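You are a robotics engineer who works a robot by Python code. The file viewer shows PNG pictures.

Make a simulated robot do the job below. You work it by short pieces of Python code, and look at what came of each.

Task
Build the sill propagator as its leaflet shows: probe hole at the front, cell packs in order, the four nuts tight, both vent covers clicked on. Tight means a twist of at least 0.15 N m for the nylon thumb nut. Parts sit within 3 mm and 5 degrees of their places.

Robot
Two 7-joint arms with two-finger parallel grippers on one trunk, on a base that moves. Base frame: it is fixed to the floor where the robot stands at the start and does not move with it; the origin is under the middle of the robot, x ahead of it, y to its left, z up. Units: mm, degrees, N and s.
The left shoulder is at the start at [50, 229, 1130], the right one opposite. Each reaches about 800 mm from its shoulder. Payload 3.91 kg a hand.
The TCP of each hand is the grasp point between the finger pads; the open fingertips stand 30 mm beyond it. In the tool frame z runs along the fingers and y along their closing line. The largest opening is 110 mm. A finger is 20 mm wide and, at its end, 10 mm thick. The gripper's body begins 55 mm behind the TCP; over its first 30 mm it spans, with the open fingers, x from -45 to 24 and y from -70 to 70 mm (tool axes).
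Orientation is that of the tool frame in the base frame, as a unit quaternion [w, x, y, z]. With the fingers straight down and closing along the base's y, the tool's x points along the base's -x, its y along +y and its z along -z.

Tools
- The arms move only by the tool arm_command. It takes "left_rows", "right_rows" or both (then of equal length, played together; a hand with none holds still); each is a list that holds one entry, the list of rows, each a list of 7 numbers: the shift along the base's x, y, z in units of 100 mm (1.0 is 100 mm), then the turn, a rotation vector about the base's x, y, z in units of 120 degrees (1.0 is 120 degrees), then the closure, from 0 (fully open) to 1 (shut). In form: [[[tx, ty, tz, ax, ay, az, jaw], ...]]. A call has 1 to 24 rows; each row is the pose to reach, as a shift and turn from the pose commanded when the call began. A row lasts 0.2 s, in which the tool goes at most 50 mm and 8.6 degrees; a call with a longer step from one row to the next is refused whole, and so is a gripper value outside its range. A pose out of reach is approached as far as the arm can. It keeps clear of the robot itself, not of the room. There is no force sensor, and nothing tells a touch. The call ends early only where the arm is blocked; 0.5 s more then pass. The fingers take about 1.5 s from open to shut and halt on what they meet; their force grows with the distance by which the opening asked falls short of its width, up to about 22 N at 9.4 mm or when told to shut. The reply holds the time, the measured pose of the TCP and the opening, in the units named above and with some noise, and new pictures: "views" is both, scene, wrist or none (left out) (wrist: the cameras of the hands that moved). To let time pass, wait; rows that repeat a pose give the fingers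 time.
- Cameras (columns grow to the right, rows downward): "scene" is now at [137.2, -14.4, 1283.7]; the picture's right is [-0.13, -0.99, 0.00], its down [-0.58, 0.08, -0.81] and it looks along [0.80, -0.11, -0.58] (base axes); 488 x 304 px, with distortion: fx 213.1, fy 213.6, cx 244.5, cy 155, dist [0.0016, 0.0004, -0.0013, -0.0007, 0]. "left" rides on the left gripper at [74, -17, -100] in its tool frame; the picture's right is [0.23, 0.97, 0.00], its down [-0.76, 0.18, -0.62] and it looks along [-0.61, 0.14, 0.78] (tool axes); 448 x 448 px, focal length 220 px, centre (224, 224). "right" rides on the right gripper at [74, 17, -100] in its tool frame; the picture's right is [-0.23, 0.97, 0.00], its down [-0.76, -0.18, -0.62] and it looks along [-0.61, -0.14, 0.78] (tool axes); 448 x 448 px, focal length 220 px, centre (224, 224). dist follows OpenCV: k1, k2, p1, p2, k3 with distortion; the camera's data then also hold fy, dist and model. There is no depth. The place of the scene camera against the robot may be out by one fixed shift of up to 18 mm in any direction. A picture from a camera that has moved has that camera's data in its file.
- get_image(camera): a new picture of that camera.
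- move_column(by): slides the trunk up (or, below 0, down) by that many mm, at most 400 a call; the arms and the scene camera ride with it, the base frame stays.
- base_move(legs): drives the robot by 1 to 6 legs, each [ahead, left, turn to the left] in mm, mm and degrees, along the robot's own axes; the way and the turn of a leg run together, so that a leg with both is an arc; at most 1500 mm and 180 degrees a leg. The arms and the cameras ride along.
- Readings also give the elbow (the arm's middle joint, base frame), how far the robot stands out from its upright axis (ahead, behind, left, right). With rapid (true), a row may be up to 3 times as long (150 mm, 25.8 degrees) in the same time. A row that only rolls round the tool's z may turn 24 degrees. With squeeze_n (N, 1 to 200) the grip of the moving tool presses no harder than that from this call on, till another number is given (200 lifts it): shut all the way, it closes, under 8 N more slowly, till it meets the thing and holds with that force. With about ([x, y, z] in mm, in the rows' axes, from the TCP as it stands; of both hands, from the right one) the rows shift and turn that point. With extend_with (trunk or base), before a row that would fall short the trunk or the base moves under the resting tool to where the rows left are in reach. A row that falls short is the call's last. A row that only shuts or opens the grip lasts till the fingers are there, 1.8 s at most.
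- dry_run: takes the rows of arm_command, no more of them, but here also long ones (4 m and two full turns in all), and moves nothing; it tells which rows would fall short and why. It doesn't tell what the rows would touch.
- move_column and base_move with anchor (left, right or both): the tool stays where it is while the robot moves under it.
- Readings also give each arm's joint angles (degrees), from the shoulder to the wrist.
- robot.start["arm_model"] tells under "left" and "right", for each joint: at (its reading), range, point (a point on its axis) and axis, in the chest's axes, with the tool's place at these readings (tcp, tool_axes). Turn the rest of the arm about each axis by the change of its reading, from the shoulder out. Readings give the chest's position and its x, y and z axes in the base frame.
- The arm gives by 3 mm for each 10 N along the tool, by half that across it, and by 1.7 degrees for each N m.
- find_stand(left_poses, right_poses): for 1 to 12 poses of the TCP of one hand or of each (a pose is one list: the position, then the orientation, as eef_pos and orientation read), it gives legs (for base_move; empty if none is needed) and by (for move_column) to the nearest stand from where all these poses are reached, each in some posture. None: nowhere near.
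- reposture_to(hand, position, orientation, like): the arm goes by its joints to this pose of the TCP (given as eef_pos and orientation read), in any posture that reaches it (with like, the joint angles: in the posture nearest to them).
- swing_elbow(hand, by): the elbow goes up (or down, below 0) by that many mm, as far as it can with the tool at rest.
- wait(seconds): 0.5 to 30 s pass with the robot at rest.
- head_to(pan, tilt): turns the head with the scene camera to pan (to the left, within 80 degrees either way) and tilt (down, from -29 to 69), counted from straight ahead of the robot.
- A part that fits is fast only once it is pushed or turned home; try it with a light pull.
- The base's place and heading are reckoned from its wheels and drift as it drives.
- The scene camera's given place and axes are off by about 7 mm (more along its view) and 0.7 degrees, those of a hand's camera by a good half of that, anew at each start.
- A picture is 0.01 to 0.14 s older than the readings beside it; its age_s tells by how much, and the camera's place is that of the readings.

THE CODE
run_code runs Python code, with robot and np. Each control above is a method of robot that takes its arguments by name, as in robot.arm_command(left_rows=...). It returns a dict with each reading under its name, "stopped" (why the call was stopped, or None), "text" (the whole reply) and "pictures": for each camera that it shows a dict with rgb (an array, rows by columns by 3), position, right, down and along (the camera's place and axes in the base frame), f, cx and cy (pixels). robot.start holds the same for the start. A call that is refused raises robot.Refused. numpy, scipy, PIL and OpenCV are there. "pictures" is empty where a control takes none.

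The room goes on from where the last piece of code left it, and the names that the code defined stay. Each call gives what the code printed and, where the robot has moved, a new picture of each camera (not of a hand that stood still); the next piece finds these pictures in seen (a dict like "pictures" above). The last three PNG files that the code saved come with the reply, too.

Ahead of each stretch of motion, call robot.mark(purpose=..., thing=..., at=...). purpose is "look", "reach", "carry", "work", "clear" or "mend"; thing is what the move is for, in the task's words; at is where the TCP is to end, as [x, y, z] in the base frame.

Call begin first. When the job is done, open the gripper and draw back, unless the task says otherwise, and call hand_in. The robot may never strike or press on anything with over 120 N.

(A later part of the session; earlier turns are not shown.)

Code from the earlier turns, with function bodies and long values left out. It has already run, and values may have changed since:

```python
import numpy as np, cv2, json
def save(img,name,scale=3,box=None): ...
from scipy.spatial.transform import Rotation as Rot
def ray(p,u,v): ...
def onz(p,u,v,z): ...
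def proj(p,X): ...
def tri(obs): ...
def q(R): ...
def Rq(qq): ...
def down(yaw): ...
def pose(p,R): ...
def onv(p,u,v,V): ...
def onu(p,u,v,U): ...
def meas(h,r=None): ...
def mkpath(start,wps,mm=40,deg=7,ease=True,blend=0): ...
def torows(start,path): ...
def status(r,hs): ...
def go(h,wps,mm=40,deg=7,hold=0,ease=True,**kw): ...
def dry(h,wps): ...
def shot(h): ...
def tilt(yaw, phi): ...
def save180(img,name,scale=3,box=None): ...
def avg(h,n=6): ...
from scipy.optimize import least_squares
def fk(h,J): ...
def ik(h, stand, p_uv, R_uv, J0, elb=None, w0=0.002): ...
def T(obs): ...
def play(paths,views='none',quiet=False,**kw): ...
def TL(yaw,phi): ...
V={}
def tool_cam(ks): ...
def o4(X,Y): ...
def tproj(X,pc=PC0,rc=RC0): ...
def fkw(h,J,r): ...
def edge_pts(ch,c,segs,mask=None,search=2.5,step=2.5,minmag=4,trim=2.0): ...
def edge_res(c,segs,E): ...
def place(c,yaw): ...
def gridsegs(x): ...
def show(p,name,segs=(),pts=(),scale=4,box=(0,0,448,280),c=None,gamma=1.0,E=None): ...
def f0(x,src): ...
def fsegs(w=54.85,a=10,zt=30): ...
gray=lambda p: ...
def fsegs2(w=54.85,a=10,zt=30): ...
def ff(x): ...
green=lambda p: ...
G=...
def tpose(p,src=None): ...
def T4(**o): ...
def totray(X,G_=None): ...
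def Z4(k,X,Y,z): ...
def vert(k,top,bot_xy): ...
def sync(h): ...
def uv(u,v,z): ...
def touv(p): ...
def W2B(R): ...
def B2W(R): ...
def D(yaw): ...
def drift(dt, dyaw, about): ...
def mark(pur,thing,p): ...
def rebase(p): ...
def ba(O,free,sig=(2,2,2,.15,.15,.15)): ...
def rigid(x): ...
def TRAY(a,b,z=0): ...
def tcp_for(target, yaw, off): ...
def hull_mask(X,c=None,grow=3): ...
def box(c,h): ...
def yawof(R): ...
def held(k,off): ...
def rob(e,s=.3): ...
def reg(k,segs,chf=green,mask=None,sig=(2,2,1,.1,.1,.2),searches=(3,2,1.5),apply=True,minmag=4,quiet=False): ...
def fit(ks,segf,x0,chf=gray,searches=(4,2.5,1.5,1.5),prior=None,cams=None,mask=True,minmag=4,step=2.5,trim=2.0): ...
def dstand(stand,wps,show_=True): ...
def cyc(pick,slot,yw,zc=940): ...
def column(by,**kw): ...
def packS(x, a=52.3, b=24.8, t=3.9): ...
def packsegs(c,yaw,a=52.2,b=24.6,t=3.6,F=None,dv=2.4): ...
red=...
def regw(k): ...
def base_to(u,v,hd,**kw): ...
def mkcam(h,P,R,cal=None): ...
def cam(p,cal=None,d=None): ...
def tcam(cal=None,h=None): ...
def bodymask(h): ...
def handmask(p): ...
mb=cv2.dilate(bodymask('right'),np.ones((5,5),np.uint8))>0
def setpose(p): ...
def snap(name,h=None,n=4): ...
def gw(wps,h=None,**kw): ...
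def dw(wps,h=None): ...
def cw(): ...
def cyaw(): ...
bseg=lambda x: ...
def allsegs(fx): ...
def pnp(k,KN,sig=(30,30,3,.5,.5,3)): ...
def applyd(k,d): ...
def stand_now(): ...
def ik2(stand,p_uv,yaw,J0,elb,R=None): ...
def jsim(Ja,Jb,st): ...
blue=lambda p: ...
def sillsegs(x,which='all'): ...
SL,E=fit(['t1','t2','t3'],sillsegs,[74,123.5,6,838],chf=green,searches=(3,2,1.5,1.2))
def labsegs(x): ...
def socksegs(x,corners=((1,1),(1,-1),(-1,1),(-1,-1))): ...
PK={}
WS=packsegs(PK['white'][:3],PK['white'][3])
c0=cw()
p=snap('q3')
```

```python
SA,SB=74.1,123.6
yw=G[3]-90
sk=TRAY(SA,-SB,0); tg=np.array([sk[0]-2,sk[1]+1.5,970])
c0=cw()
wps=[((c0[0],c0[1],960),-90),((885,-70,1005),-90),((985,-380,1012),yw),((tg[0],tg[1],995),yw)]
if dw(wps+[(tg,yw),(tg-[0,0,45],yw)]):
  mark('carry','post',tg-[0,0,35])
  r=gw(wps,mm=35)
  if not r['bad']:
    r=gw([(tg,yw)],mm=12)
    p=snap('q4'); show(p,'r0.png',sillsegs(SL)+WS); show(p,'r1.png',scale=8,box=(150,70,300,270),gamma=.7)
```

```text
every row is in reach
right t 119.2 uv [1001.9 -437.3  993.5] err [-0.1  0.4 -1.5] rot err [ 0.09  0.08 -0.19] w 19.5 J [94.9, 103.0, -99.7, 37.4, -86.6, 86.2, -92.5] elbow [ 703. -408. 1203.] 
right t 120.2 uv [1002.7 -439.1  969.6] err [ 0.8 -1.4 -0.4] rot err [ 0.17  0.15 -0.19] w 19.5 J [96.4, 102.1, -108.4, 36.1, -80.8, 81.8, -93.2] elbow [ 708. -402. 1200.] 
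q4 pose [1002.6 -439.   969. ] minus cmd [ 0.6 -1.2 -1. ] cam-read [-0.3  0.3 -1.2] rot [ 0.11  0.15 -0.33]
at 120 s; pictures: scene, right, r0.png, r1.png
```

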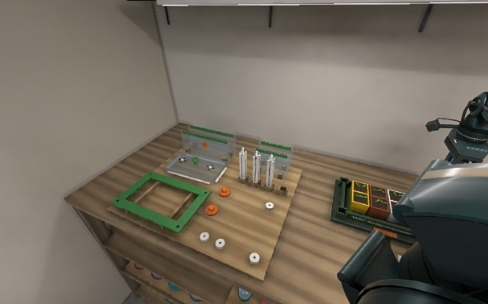

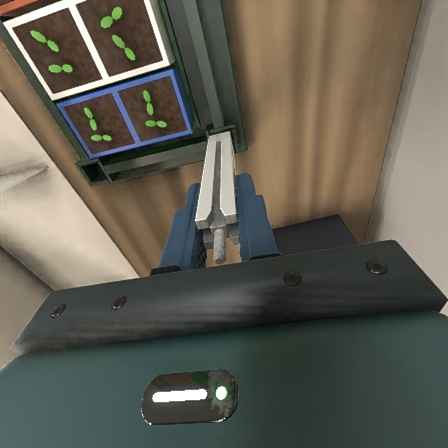

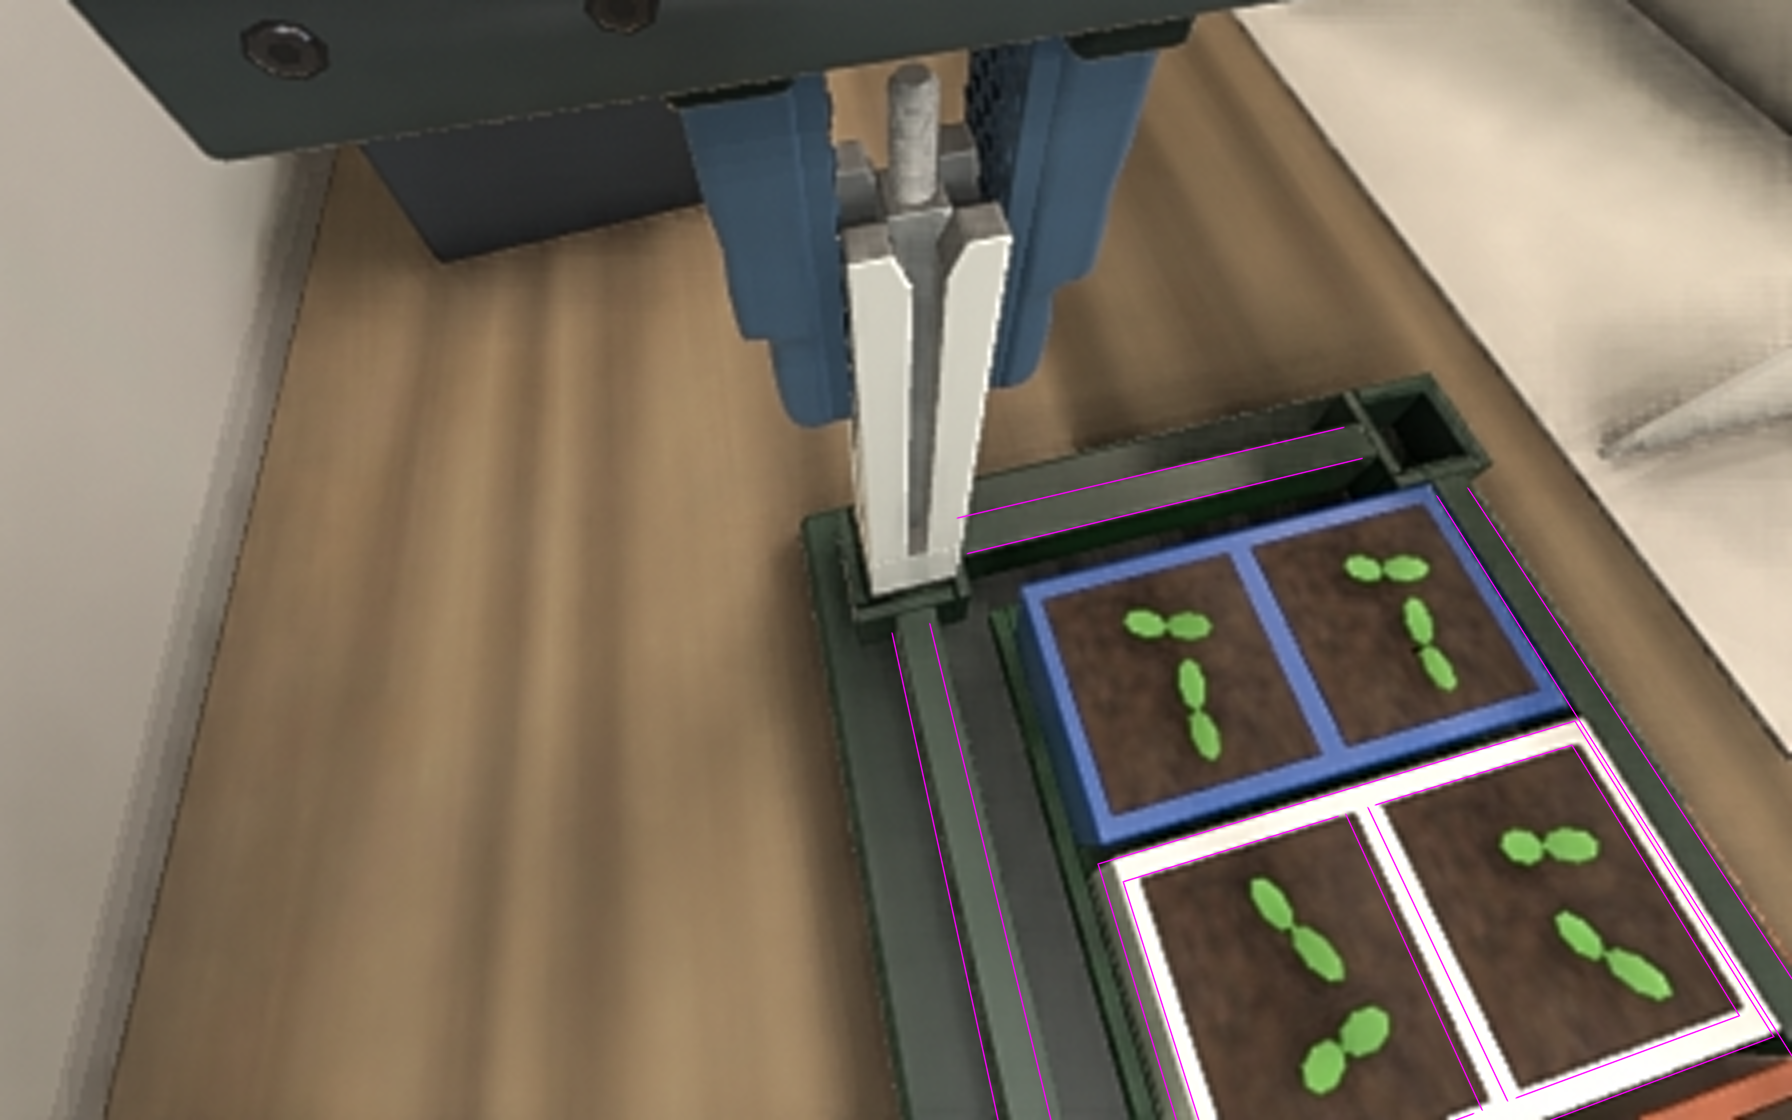

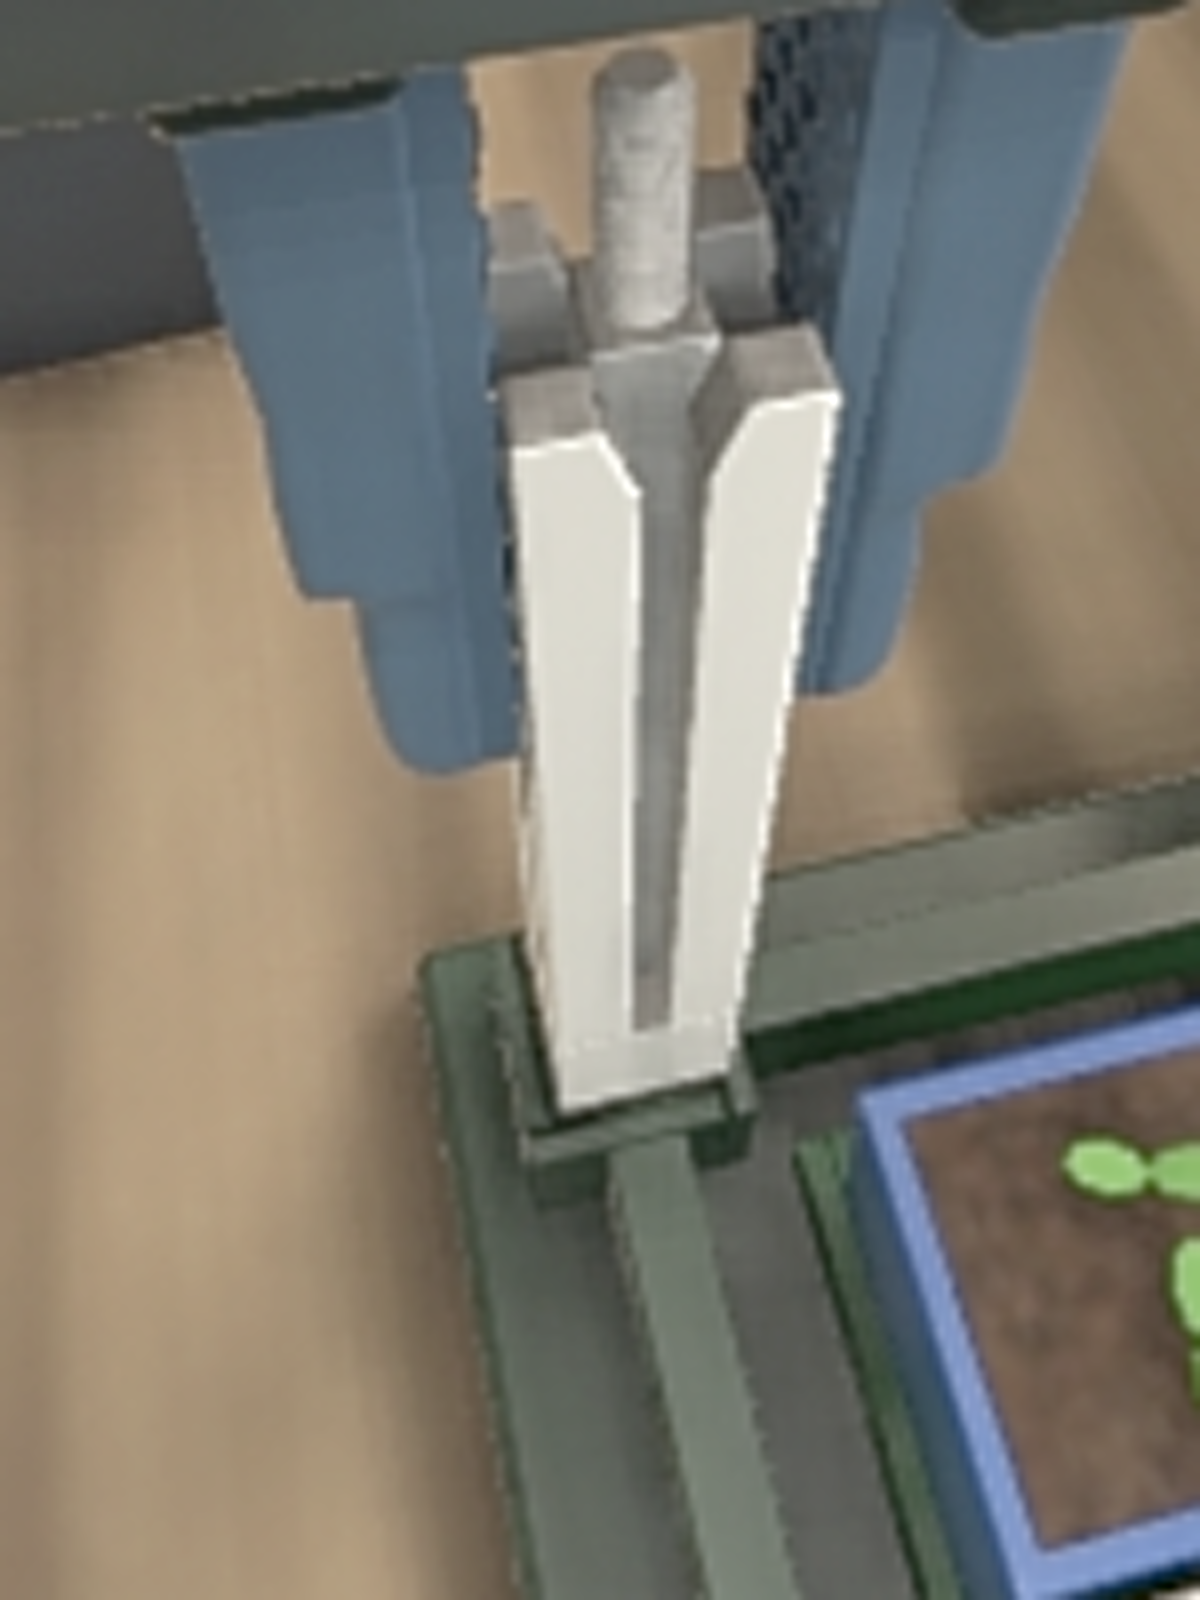

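```python
def tops(F,h=10.,w=5.3):   # tops of the four corner pillars, F in post axes with z up from the top
    S_=[]
    for a in(1,-1):
        for b in(1,-1):
            c=F(a*(h-w/2),b*(h-w/2),0)
            P_=[F(a*h,b*h,0),F(a*(h-w),b*h,0),F(a*(h-w),b*(h-w),0),F(a*h,b*(h-w),0)]
            S_+=[(P_[i],P_[(i+1)%4],c) for i in range(4)]
    return S_
x3,E=fit(['q1','q2'],lambda x:tops(place(x[:3],x[3]),x[4],x[5]),[878.5,55.3,940,0,10,5.3],searches=(3,2,1.5,1.2),step=1,trim=1,prior=[5,5,5,3,.5,.5])
def postsegs(x,h=10.,g=2.1,L=None):
    F=rigid(x); L=L or x[6]; S_=[]
    for s_ in(1,-1):
        S_.append((F(h,s_*h,1),F(h,s_*h,L-1),F(h,0,0)))
        S_.append((F(h,s_*g,10),F(h,s_*g,L-25),F(h,s_*h,0)))
        S_.append((F(h,s_*h,0),F(h,s_*4.7,0),F(h,s_*7,5)))
    S_.append((F(h,-h,L),F(h,h,L),F(h,0,L-5)))
    return S_
ztop=V['q3']['P'][2]-x3[2]; print('top in tool',ztop)
for sig in (.1,3):
    xp,E=fit(['q4'],lambda x:postsegs(x,x[7],x[8]),[1.4,0,ztop,0,0,0,132,10,2.1],cams={'q4':tcam()},mask=mb,prior=[3,1,.5,1,sig,1,3,.3,.5],searches=(3,2,1.5,1.2),step=1.5,trim=1.5)
    print(' bottom centre',rigid(xp)(0,0,xp[6]).round(2))
pq=hull_mask(box([1.4,0,52],[11,11,68]))
V['q4']['P']+=[2.2,-1.2,1.2]
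reg('q4',WS+sillsegs(SL),chf=gray,mask=pq|hull_mask(box(TRAY(0,-78.6,840),[53,25,24]),cam(V['q4']),1),searches=(4,2,1.5),sig=(3,3,2,.15,.15,.4))
xx,E=fit(['q4'],lambda x:packsegs(x[:3],x[3]),[*TRAY(0,-78.6,862),0.7],prior=[5,5,.3,3],chf=blue); PK['blue']=xx; print('blue',totray(xx[:3]))
print('post bottom',totray(held('q4',rigid(xp)(0,0,xp[6]))),yawof(V['q4']['Rw']))
SK=np.array([SA,SB,14,10.4,840.3])
show(V['q4'],'r1.png',socksegs(SK),scale=12,box=(170,100,270,170),gamma=.6)
show(V['q4'],'r0.png',postsegs(xp,xp[7],xp[8]),c=tcam(),scale=8,box=(150,70,300,270),gamma=.7)
```

```text
fit [877.84  55.01 936.4    0.07  10.28   5.67] n 226 med 0.163
top in tool -10.61217497277687
fit [  1.11  -0.44 -10.66   0.21  -0.    -0.07 130.42  10.24   2.24] n 187 med 0.1
 bottom centre [  1.1   -0.93 119.76]
fit [ -0.96  -0.97 -10.91   0.03   0.56  -0.11 132.57  10.49   2.28] n 208 med 0.102
 bottom centre [  0.34  -1.05 121.65]
reg q4 [-0.58  1.2  -0.34 -0.13 -0.11 -0.32] n 501 med 0.25 -> pose [1004.2 -439.   969.9] minus cmd [ 2.2 -1.2 -0.1]
fit [ 928.61 -394.9   861.04    0.47] n 298 med 0.17
blue [ -0.7 -78.3 861. ]
post bottom [  73.2 -123.   848.2] -89.90748057062275
at 120 s; pictures: r1.png, r0.png
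```

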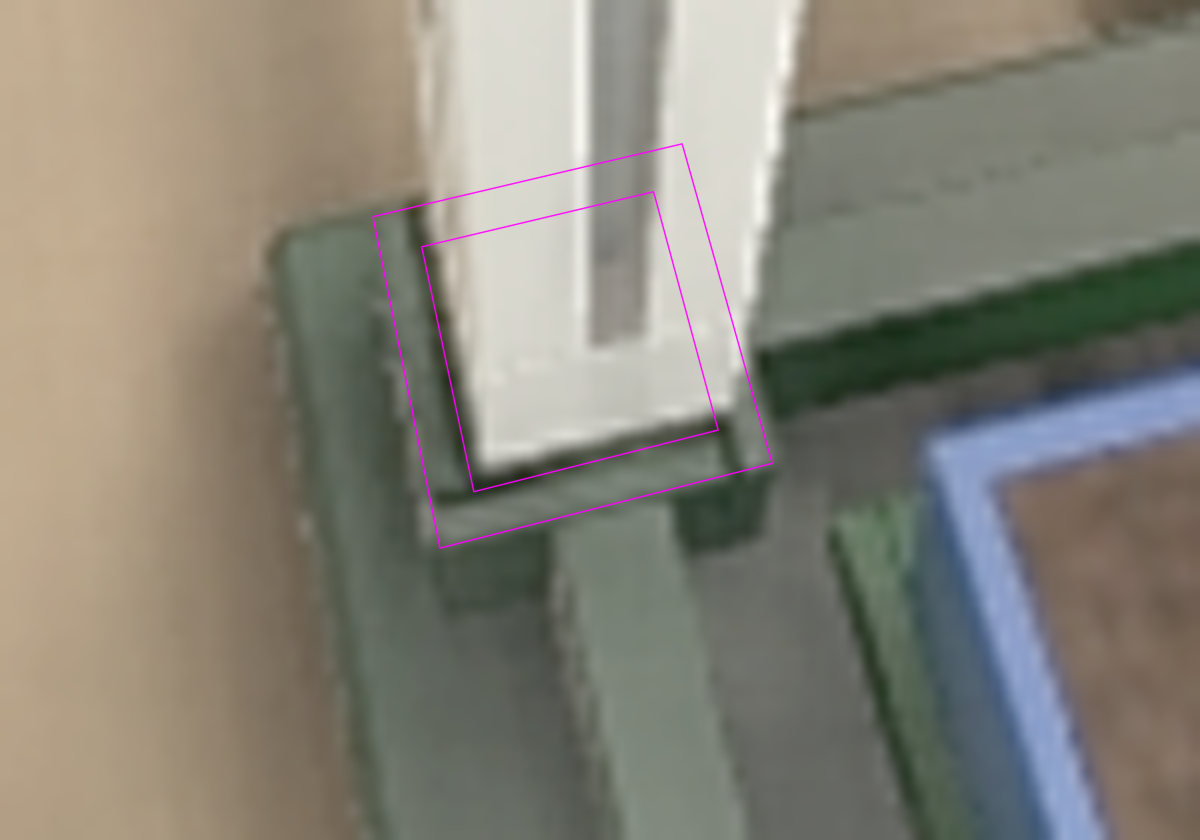

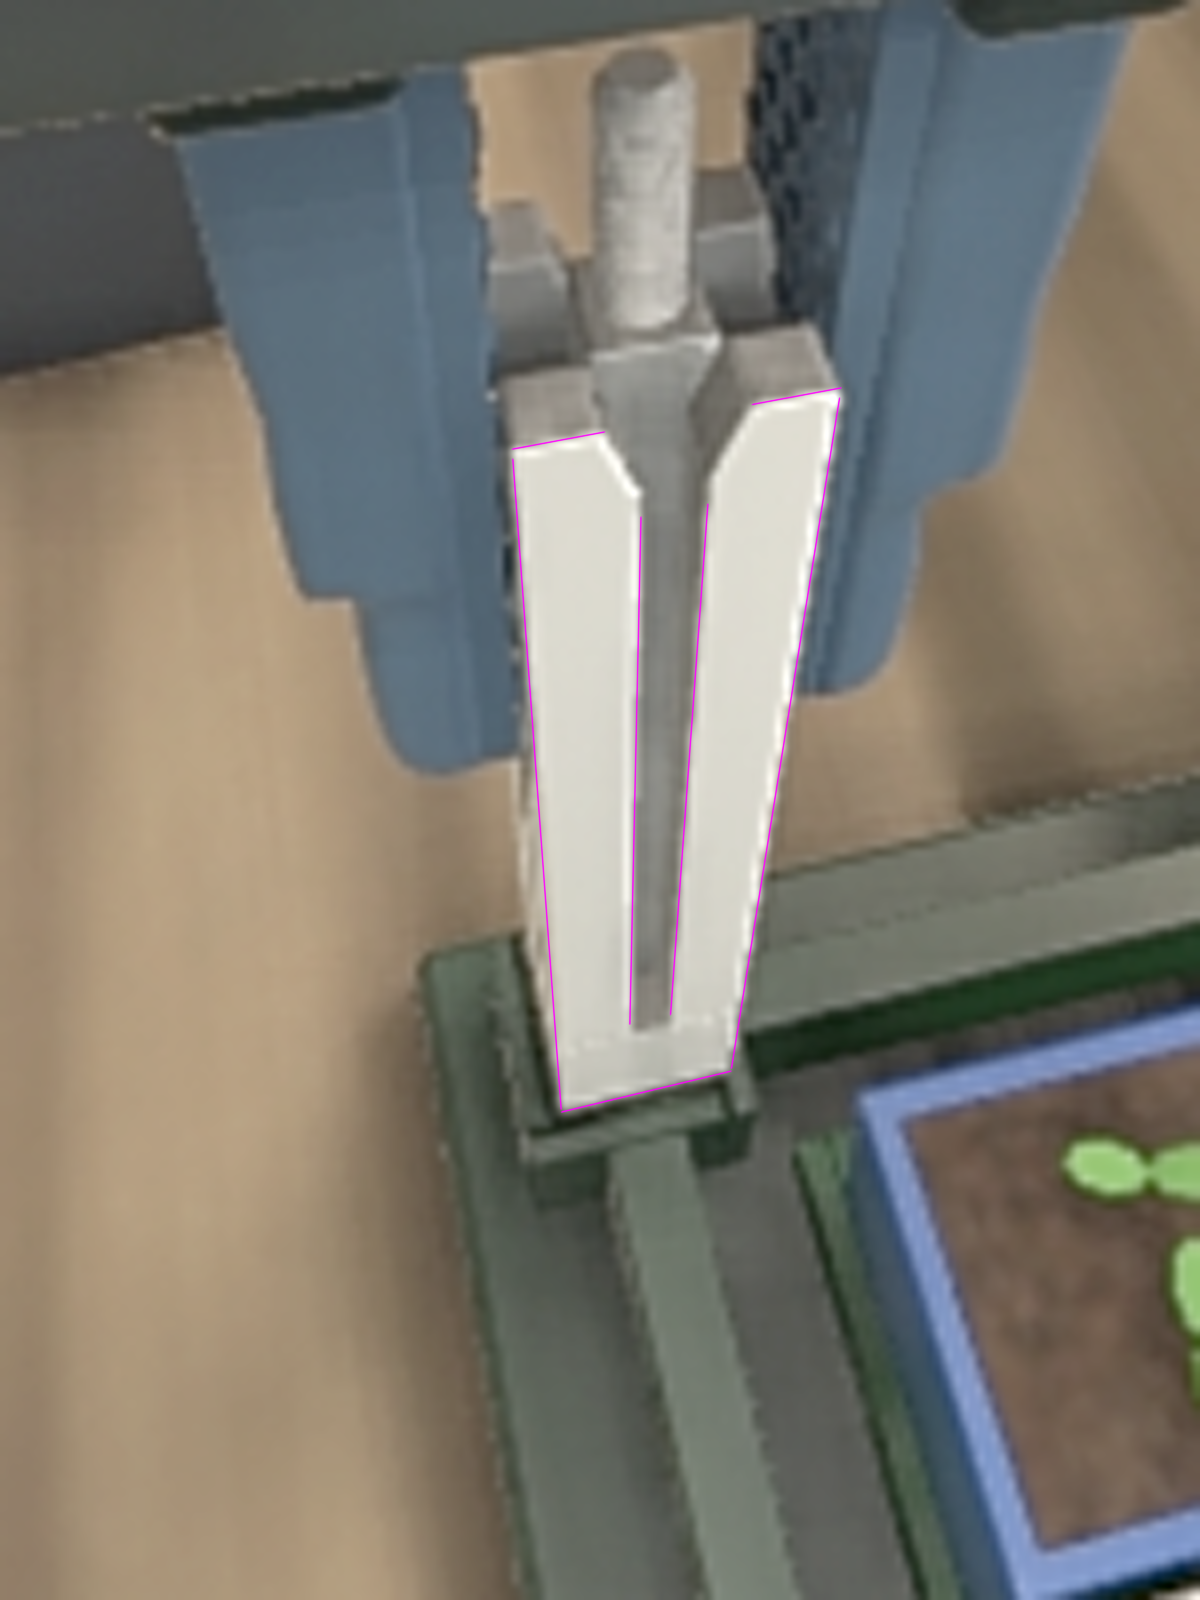

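```python
xp=np.array([1.11,-0.44,-10.66,0.21,0,-0.07,130.4,10.24,2.24]); foot=rigid(xp)(0,0,xp[6])
def regtray(k,d0,mask,packs=('white','blue'),sig=(3,3,2,.12,.12,.4),searches=(3,2,1.5)):
    p=V[k]; p['P']=p['P']+np.array(d0); c=cam(p)
    mP=hull_mask(box(TRAY(0,0,840),[53,104,24]),c,1)
    m=handmask(p)|mask; d=np.zeros(6)
    CH=dict(white=gray,yellow=gray,terra=red,blue=blue)
    sets=[(packsegs(PK[n][:3],PK[n][3]),CH[n](p),m) for n in packs]+[(sillsegs(SL),green(p),m|mP)]
    for sr in searches:
        Es=[edge_pts(ch,cam(p,d=d),sg,mm_,search=sr,minmag=4) for sg,ch,mm_ in sets]
        def f(d):
            c=cam(p,d=d); return np.r_[np.concatenate([rob(edge_res(c,s_[0],E),max(.3,sr/4))*.3 for s_,E in zip(sets,Es)]),d/np.array(sig)*.15]
        s=least_squares(f,d); d=s.x
    p['P']=p['P']+d[:3]; p['Rw']=Rot.from_rotvec(np.radians(d[3:]))*p['Rw']
    print('regtray',(d+np.r_[d0,0,0,0]).round(2),[len(E) for E in Es],'med',np.median(np.abs(s.fun[:-6]/.3)).round(2),'pose',p['P'].round(1),'minus cmd',(p['P']-p['cw']).round(1),'yaw',round(yawof(p['Rw']),2),'tilt',np.degrees(p['Rw'].apply([0,0,1])[:2]).round(2))
    return d[:3]+np.array(d0)
PK['blue'][2]=861.9
r=gw([(cw()+[1.1,-1.4,-6.5],cyaw()+.65)],mm=4)
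p=snap('q5'); D0=regtray('q5',[1.8,-.5,1],pq,packs=('white',))
print('post bottom',totray(held('q5',foot)))
show(V['q5'],'r1.png',socksegs(SK),scale=12,box=(170,100,270,170),gamma=.6)
```

```text
right t 121.2 uv [1004.1 -439.4  964.5] err [ 1.  -0.3  1. ] rot err [0.   0.   0.05] w 19.5 J [96.9, 101.5, -111.1, 35.0, -78.9, 80.7, -95.0] elbow [ 706. -404. 1198.] 
q5 pose [1004.  -439.3  964.1] minus cmd [ 1.  -0.2  0.6] cam-read [-0.1  0.3 -0.8] rot [0.07 0.04 0.1 ]
regtray [ 1.29 -0.58 -0.12 -0.02  0.14 -0.26] [290, 177] med 0.21 pose [1005.3 -439.9  964. ] minus cmd [ 2.3 -0.7  0.5] yaw -88.77 tilt [-0.19  0.05]
post bottom [  74.1 -123.   844.2]
at 121 s; pictures: scene, right, r1.png
```

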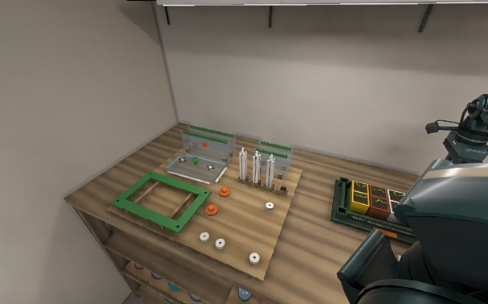

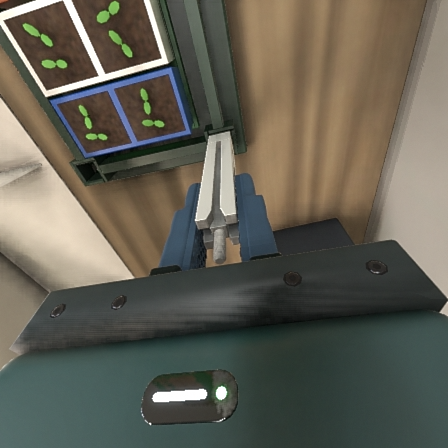

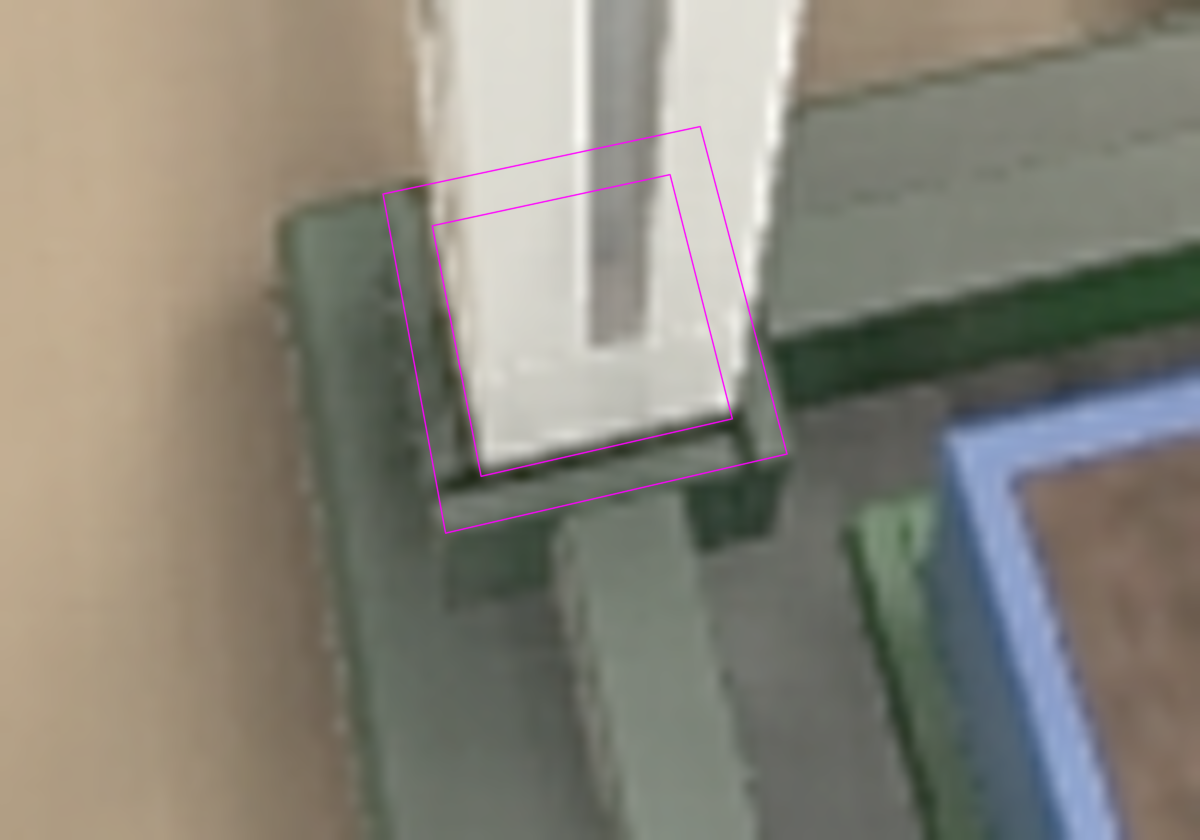

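```python
mark('work','post',cw()+[0,0,-28])
c0=cw()+[0,-0.4,0]
r=gw([(c0+[0,0,-2],cyaw()-.4),(c0+[0,0,-27.5],cyaw()-.4)],mm=5)
def chk(k,packs=('white',)):
    global D0
    p=snap(k); D0=regtray(k,D0,pq,packs=packs)
    x_,E=fit([k],lambda x:postsegs(x,10.24,2.24,130.4)[:6],xp[:6],cams={k:tcam()},mask=mb,prior=[.3,1,5,1,1,1],searches=(3,2,1.5),step=1.5,trim=1.5)
    print(' post top',totray(held(k,x_[:3])),'foot',totray(held(k,rigid(x_)(0,0,130.4))))
    return p
p=chk('q6'); show(p,'r1.png',scale=8,box=(150,70,300,270),gamma=.7)
```

```text
right t 123.0 uv [1003.9 -441.8  935.7] err [ 0.8 -2.2 -0.3] rot err [-0.09 -0.08 -0.04] w 19.5 J [100.1, 99.5, -125.1, 32.3, -69.2, 75.4, -96.7] elbow [ 713. -394. 1193.] 
q6 pose [1003.6 -441.2  935.1] minus cmd [ 0.5 -1.7 -0.9] cam-read [-0.6  1.2 -1.2] rot [-0.06  0.04 -0.12]
regtray [ 0.76 -0.68 -0.24 -0.16  0.12 -0.1 ] [236, 186] med 0.21 pose [1004.3 -441.9  934.9] minus cmd [ 1.3 -2.3 -1.1] yaw -89.22 tilt [-0.16 -0.22]
fit [  1.09  -0.4  -10.61   0.     0.5   -0.47] n 177 med 0.12
 post top [  74.1 -125.1  945.5] foot [  73.7 -124.5  815.1]
at 123 s; pictures: scene, right, r1.png
```

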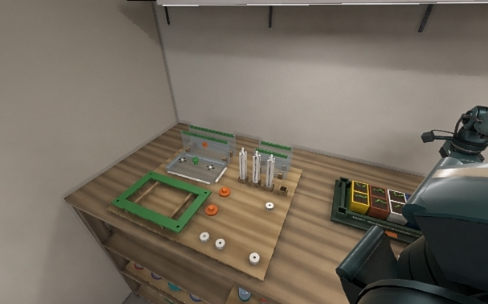

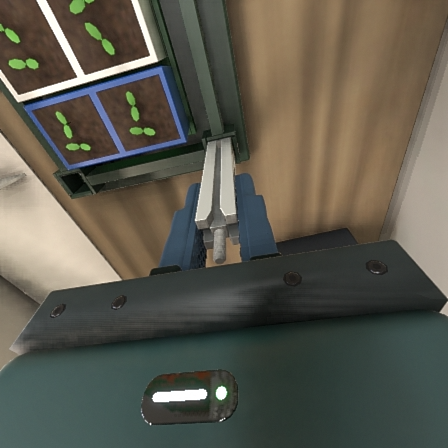

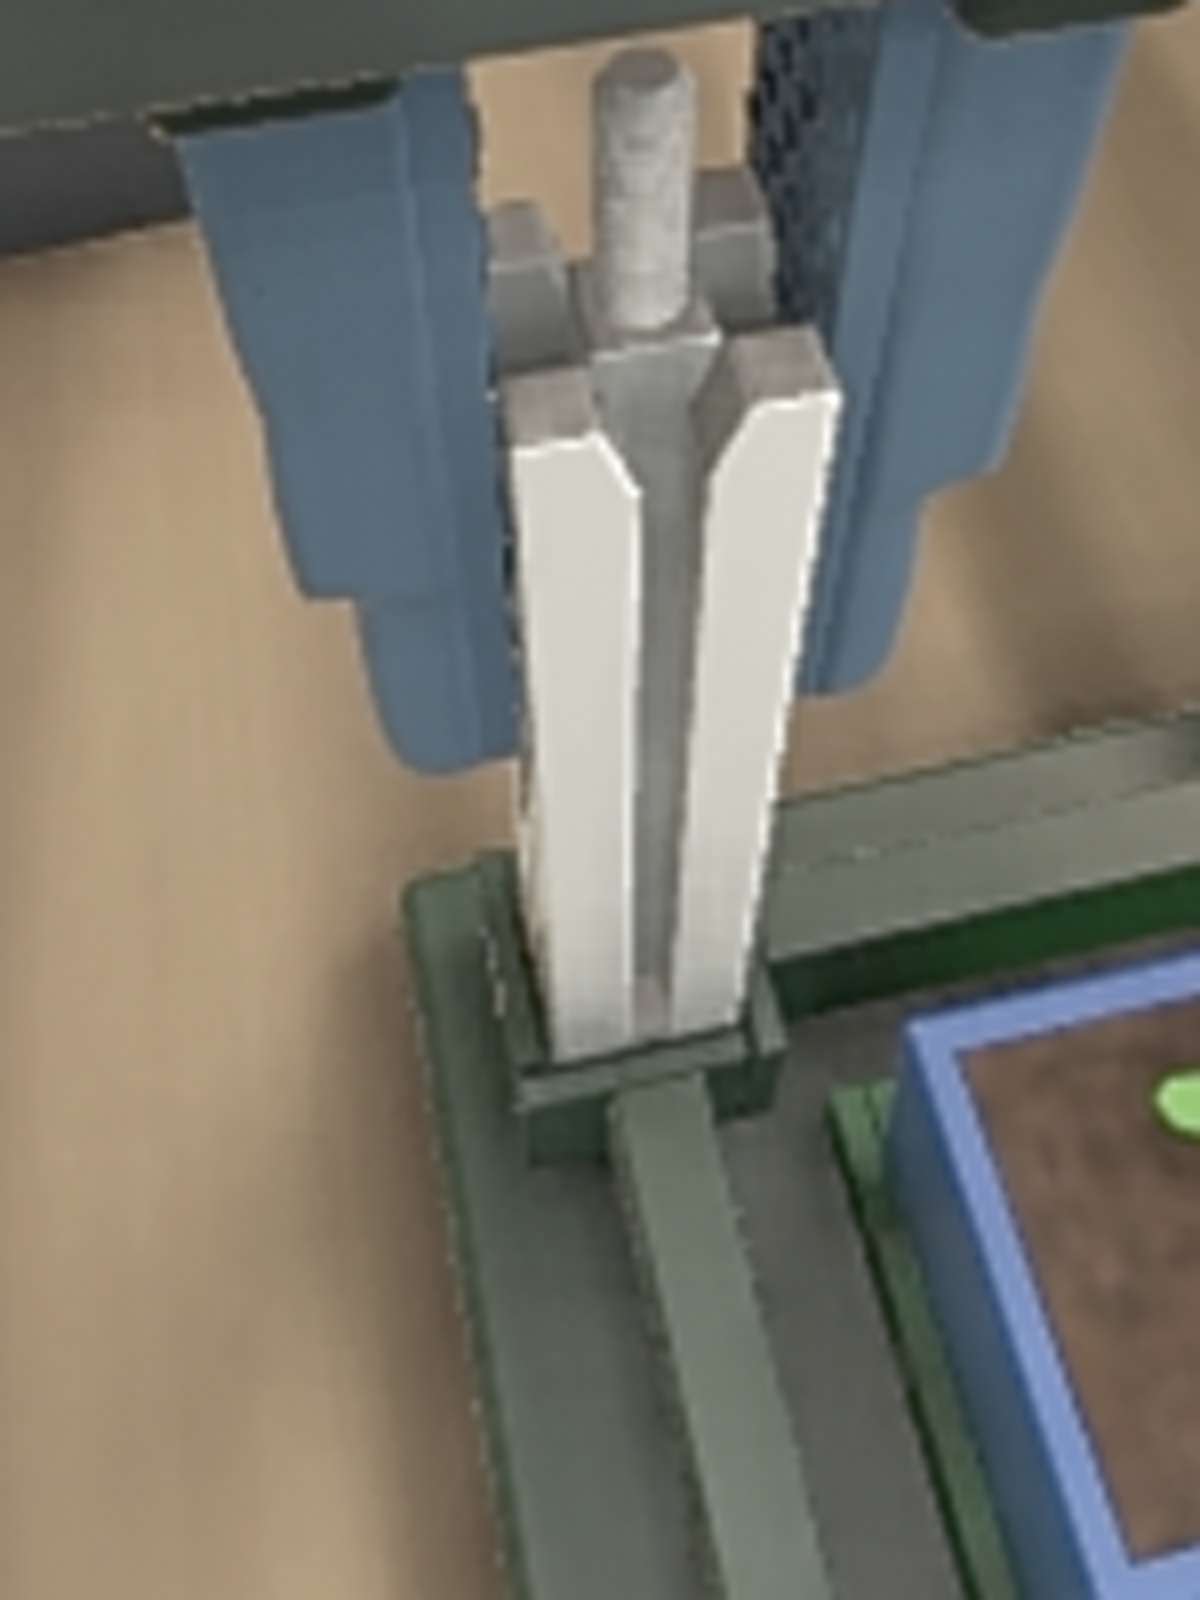

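```python
r=gw([(cw()+[0,1.2,-6],cyaw())],mm=3)
p=chk('q7')
```

```text
right t 124.0 uv [1003.9 -440.   932. ] err [ 0.9 -1.6  2. ] rot err [-0.32  0.02  0.04] w 19.5 J [100.5, 98.9, -127.3, 31.8, -67.9, 74.7, -96.7] elbow [ 716. -390. 1192.] 
q7 pose [1003.4 -440.4  931.7] minus cmd [ 0.4 -2.1  1.7] cam-read [-1.  -0.9 -0.6] rot [-0.43  0.   -0.13]
regtray [ 0.87 -0.7   1.1  -0.18  0.13 -0.11] [234, 189] med 0.21 pose [1004.3 -441.1  932.8] minus cmd [ 1.2 -2.8  2.8] yaw -89.25 tilt [-0.13 -0.6 ]
fit [  1.08  -0.41 -10.62   0.11   0.28  -0.33] n 176 med 0.12
 post top [  74.  -124.3  943.4] foot [  73.5 -125.   813. ]
at 124 s; pictures: scene
```

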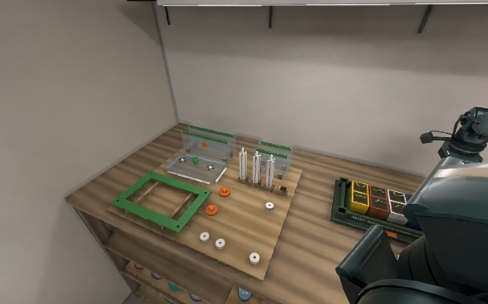

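```python
r=gw([(cw()+[0,0,-3],cyaw())],mm=3)
p=chk('q8')
r=gw([(cw()+[0,0.8,7],cyaw())],mm=4,quiet=True)
r=gw([(cw(),cyaw())],ease=False,hold=2,squeeze_n=3)
p=chk('q9')
r=gw([(cw()+[0,0,6],cyaw())],mm=3)
p=chk('q10')
```

```text
right t 124.4 uv [1004.  -440.1  931.9] err [ 1.  -1.7  4.9] rot err [-0.32  0.02  0.04] w 19.5 J [101.1, 98.4, -129.1, 30.8, -66.5, 74.7, -97.4] elbow [ 719. -386. 1193.] 
q8 pose [1003.5 -440.5  931.6] minus cmd [ 0.5 -2.1  4.6] cam-read [-1.  -0.9 -0.6] rot [-0.39  0.05 -0.13]
regtray [ 0.82 -0.74  1.14 -0.18  0.11 -0.12] [234, 189] med 0.22 pose [1004.4 -441.2  932.7] minus cmd [ 1.3 -2.9  5.7] yaw -89.25 tilt [-0.16 -0.57]
fit [  1.08  -0.41 -10.62   0.08   0.33  -0.37] n 174 med 0.128
 post top [  74.1 -124.4  943.4] foot [  73.5 -125.   813. ]
right t 125.9 uv [1002.6 -438.7  934.1] err [-0.5 -1.2  0.1] rot err [0.   0.   0.04] w 20.0 J [99.7, 99.6, -124.8, 32.9, -69.2, 75.2, -96.1] elbow [ 711. -391. 1196.] 
q9 pose [1003.6 -438.5  933.4] minus cmd [ 0.6 -1.  -0.6] cam-read [ 2.1  0.4 -1.4] rot [ 0.14 -0.06 -0.09]
regtray [ 0.78 -0.66  0.32 -0.26  0.16 -0.09] [246, 188] med 0.21 pose [1004.4 -439.2  933.7] minus cmd [ 1.3 -1.6 -0.3] yaw -89.19 tilt [-0.1  -0.12]
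fit [  1.19  -0.63 -12.44  -0.18  -0.91   0.11] n 186 med 0.115
 post top [  73.9 -122.3  946.2] foot [  74.1 -124.7  815.8]
right t 126.9 uv [1002.9 -437.4  941.1] err [-0.2  0.2  1.1] rot err [-0.01 -0.16  0.04] w 19.8 J [98.3, 100.4, -120.6, 34.1, -71.8, 76.3, -95.3] elbow [ 713. -398. 1195.] 
q10 pose [1003.  -437.8  940.9] minus cmd [-0.  -0.2  0.9] cam-read [ 0.2 -0.8 -0.5] rot [ 0.1  -0.07 -0.08]
regtray [ 1.26 -1.   -0.44 -0.2   0.16 -0.14] [258, 185] med 0.2 pose [1004.3 -438.8  940.4] minus cmd [ 1.2 -1.2  0.4] yaw -89.23 tilt [-0.09 -0.1 ]
fit [  1.15  -0.59 -12.45  -0.22  -1.04  -0.07] n 187 med 0.105
 post top [  73.9 -122.   952.9] foot [  74.2 -124.6  822.5]
at 127 s; pictures: scene, right
```

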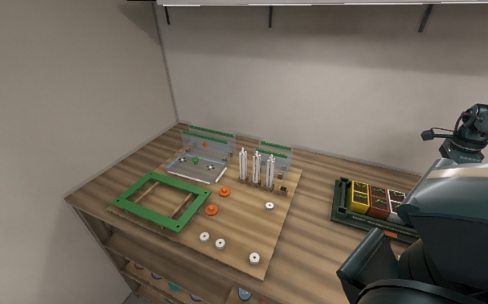

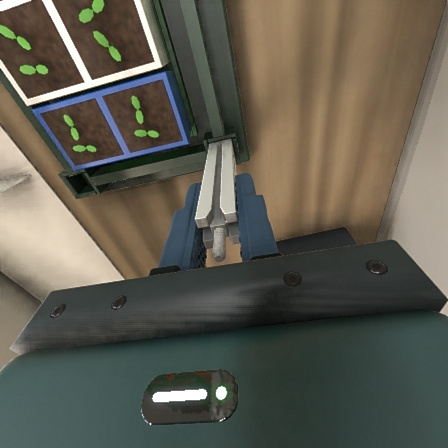

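```python
r=gw([(cw()+[0,-1.8,0],cyaw())],ease=False,squeeze_n=200,quiet=True)
r=gw([(cw()+[0,0,-8],cyaw()),(cw()+[0,0,-19],cyaw())],mm=4)
p=chk('q11')
r=gw([(cw()+[0,0,14],cyaw())],mm=4)
p=chk('q12')
```

```text
right t 129.0 uv [1002.4 -438.7  933.1] err [-0.7  0.7 12.1] rot err [ 0.47 -0.35 -0.04] w 19.8 J [101.4, 98.0, -131.1, 29.9, -63.7, 74.2, -98.4] elbow [ 716. -387. 1196.] 
q11 pose [1003.  -438.9  933.2] minus cmd [-0.1  0.4 12.2] cam-read [ 1.3 -0.5  0.2] rot [ 0.54 -0.31 -0.21]
regtray [ 0.69 -1.05 -0.26 -0.15  0.13 -0.1 ] [246, 184] med 0.23 pose [1003.7 -440.   932.9] minus cmd [ 0.6 -0.6 11.9] yaw -89.32 tilt [0.18 0.4 ]
fit [  1.1   -0.59 -12.42  -0.23  -0.84  -0.15] n 187 med 0.101
 post top [  73.2 -123.3  945.4] foot [  74.1 -124.3  815. ]
right t 130.6 uv [1003.1 -439.2  935.8] err [0.1 0.2 0.8] rot err [ 0.64 -0.2   0.04] w 19.8 J [98.7, 99.8, -123.9, 32.7, -68.5, 75.3, -96.7] elbow [ 711. -394. 1195.] 
q12 pose [1003.4 -439.1  935.4] minus cmd [0.3 0.2 0.4] cam-read [ 0.5  0.1 -0.8] rot [ 0.6  -0.04 -0.1 ]
regtray [ 0.81 -1.05  0.13 -0.18  0.13 -0.12] [247, 187] med 0.21 pose [1004.2 -440.2  935.5] minus cmd [ 1.1 -0.8  0.5] yaw -89.23 tilt [-0.08  0.43]
fit [  1.12  -0.56 -12.55  -0.18  -0.84  -0.15] n 188 med 0.122
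 post top [  73.8 -123.5  948.1] foot [  74.  -124.4  817.7]
at 131 s; pictures: scene, right
```

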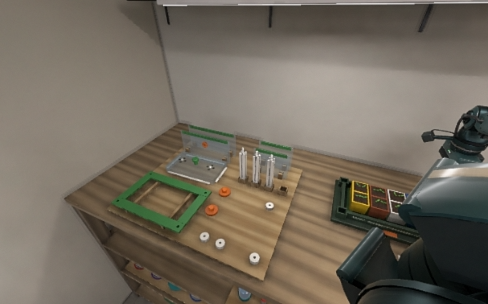

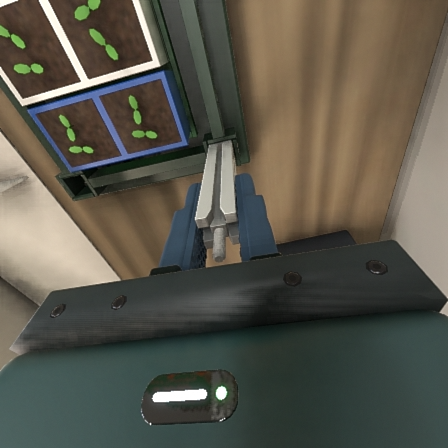

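```python
r=gw([(cw()+[0,0,-3.3],cyaw())],mm=4,quiet=True)
mark('clear','post',cw()+[0,0,70])
r=gw([(cw(),cyaw(),0.55)],ease=False,quiet=True)
p=snap('q13'); D0=regtray('q13',D0,pq,packs=('white',))
xq,E=fit(['q13'],lambda x:postsegs(x,10.24,2.24,130.4)[:6],[1.1,-0.5,-10.6,0,0,0],cams={'q13':tcam()},mask=mb,prior=[3,2,.3,1,1,2],searches=(3,2,1.5),step=1.5,trim=1.5)
print(' post top',totray(held('q13',xq[:3])),'foot',totray(held('q13',rigid(xq)(0,0,130.4))))
c0=cw()
mark('reach','post',(878,55,926))
r=gw([((c0[0],c0[1],1010),cyaw()),((980,-370,1018),-90),((885,-20,1010),-90),((879,55,1000),-90),((879,55,985),-90)])
p=snap('s1')
x3,E=fit(['s1'],lambda x:tops(place(x[:3],x[3]),10.28,5.67),[878,55,936.4,0],searches=(4,2.5,1.5,1.2),step=1,trim=1,prior=[5,5,.5,3])
show(p,'r0.png',tops(place(x3[:3],x3[3]),10.28,5.67),scale=6,box=(120,20,330,240))
```

```text
q13 pose [1003.6 -439.7  932.4] minus cmd [ 0.5 -0.4  0.7] cam-read [ 0.8 -0.3  1.2] rot [-0.08  0.18  0.03]
regtray [ 1.04 -1.07 -0.06 -0.21  0.11 -0.26] [235, 189] med 0.2 pose [1004.6 -440.8  932.3] minus cmd [ 1.5 -1.5  0.6] yaw -89.24 tilt [-0.3  -0.28]
fit [ -0.12  -0.87 -10.62  -0.26   0.44  -0.9 ] n 172 med 0.126
 post top [  73.9 -125.2  942.9] foot [  73.8 -124.9  812.5]
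right t 135.6 uv [879.7  55.1 985.5] err [0.7 0.1 0.5] rot err [ 0.08 -0.09  0.06] w 49.5 J [86.4, 66.1, -92.1, 72.9, -89.8, 84.4, -19.4] elbow [ 765. -217. 1204.] 
s1 pose [880.5  54.5 985. ] minus cmd [ 1.5 -0.5  0. ] cam-read [ 1.5 -1.1 -0.9] rot [0.02 0.08 0.03]
fit [877.39  53.55 936.5   -0.17] n 89 med 0.074
at 136 s; pictures: scene, right, r0.png
```

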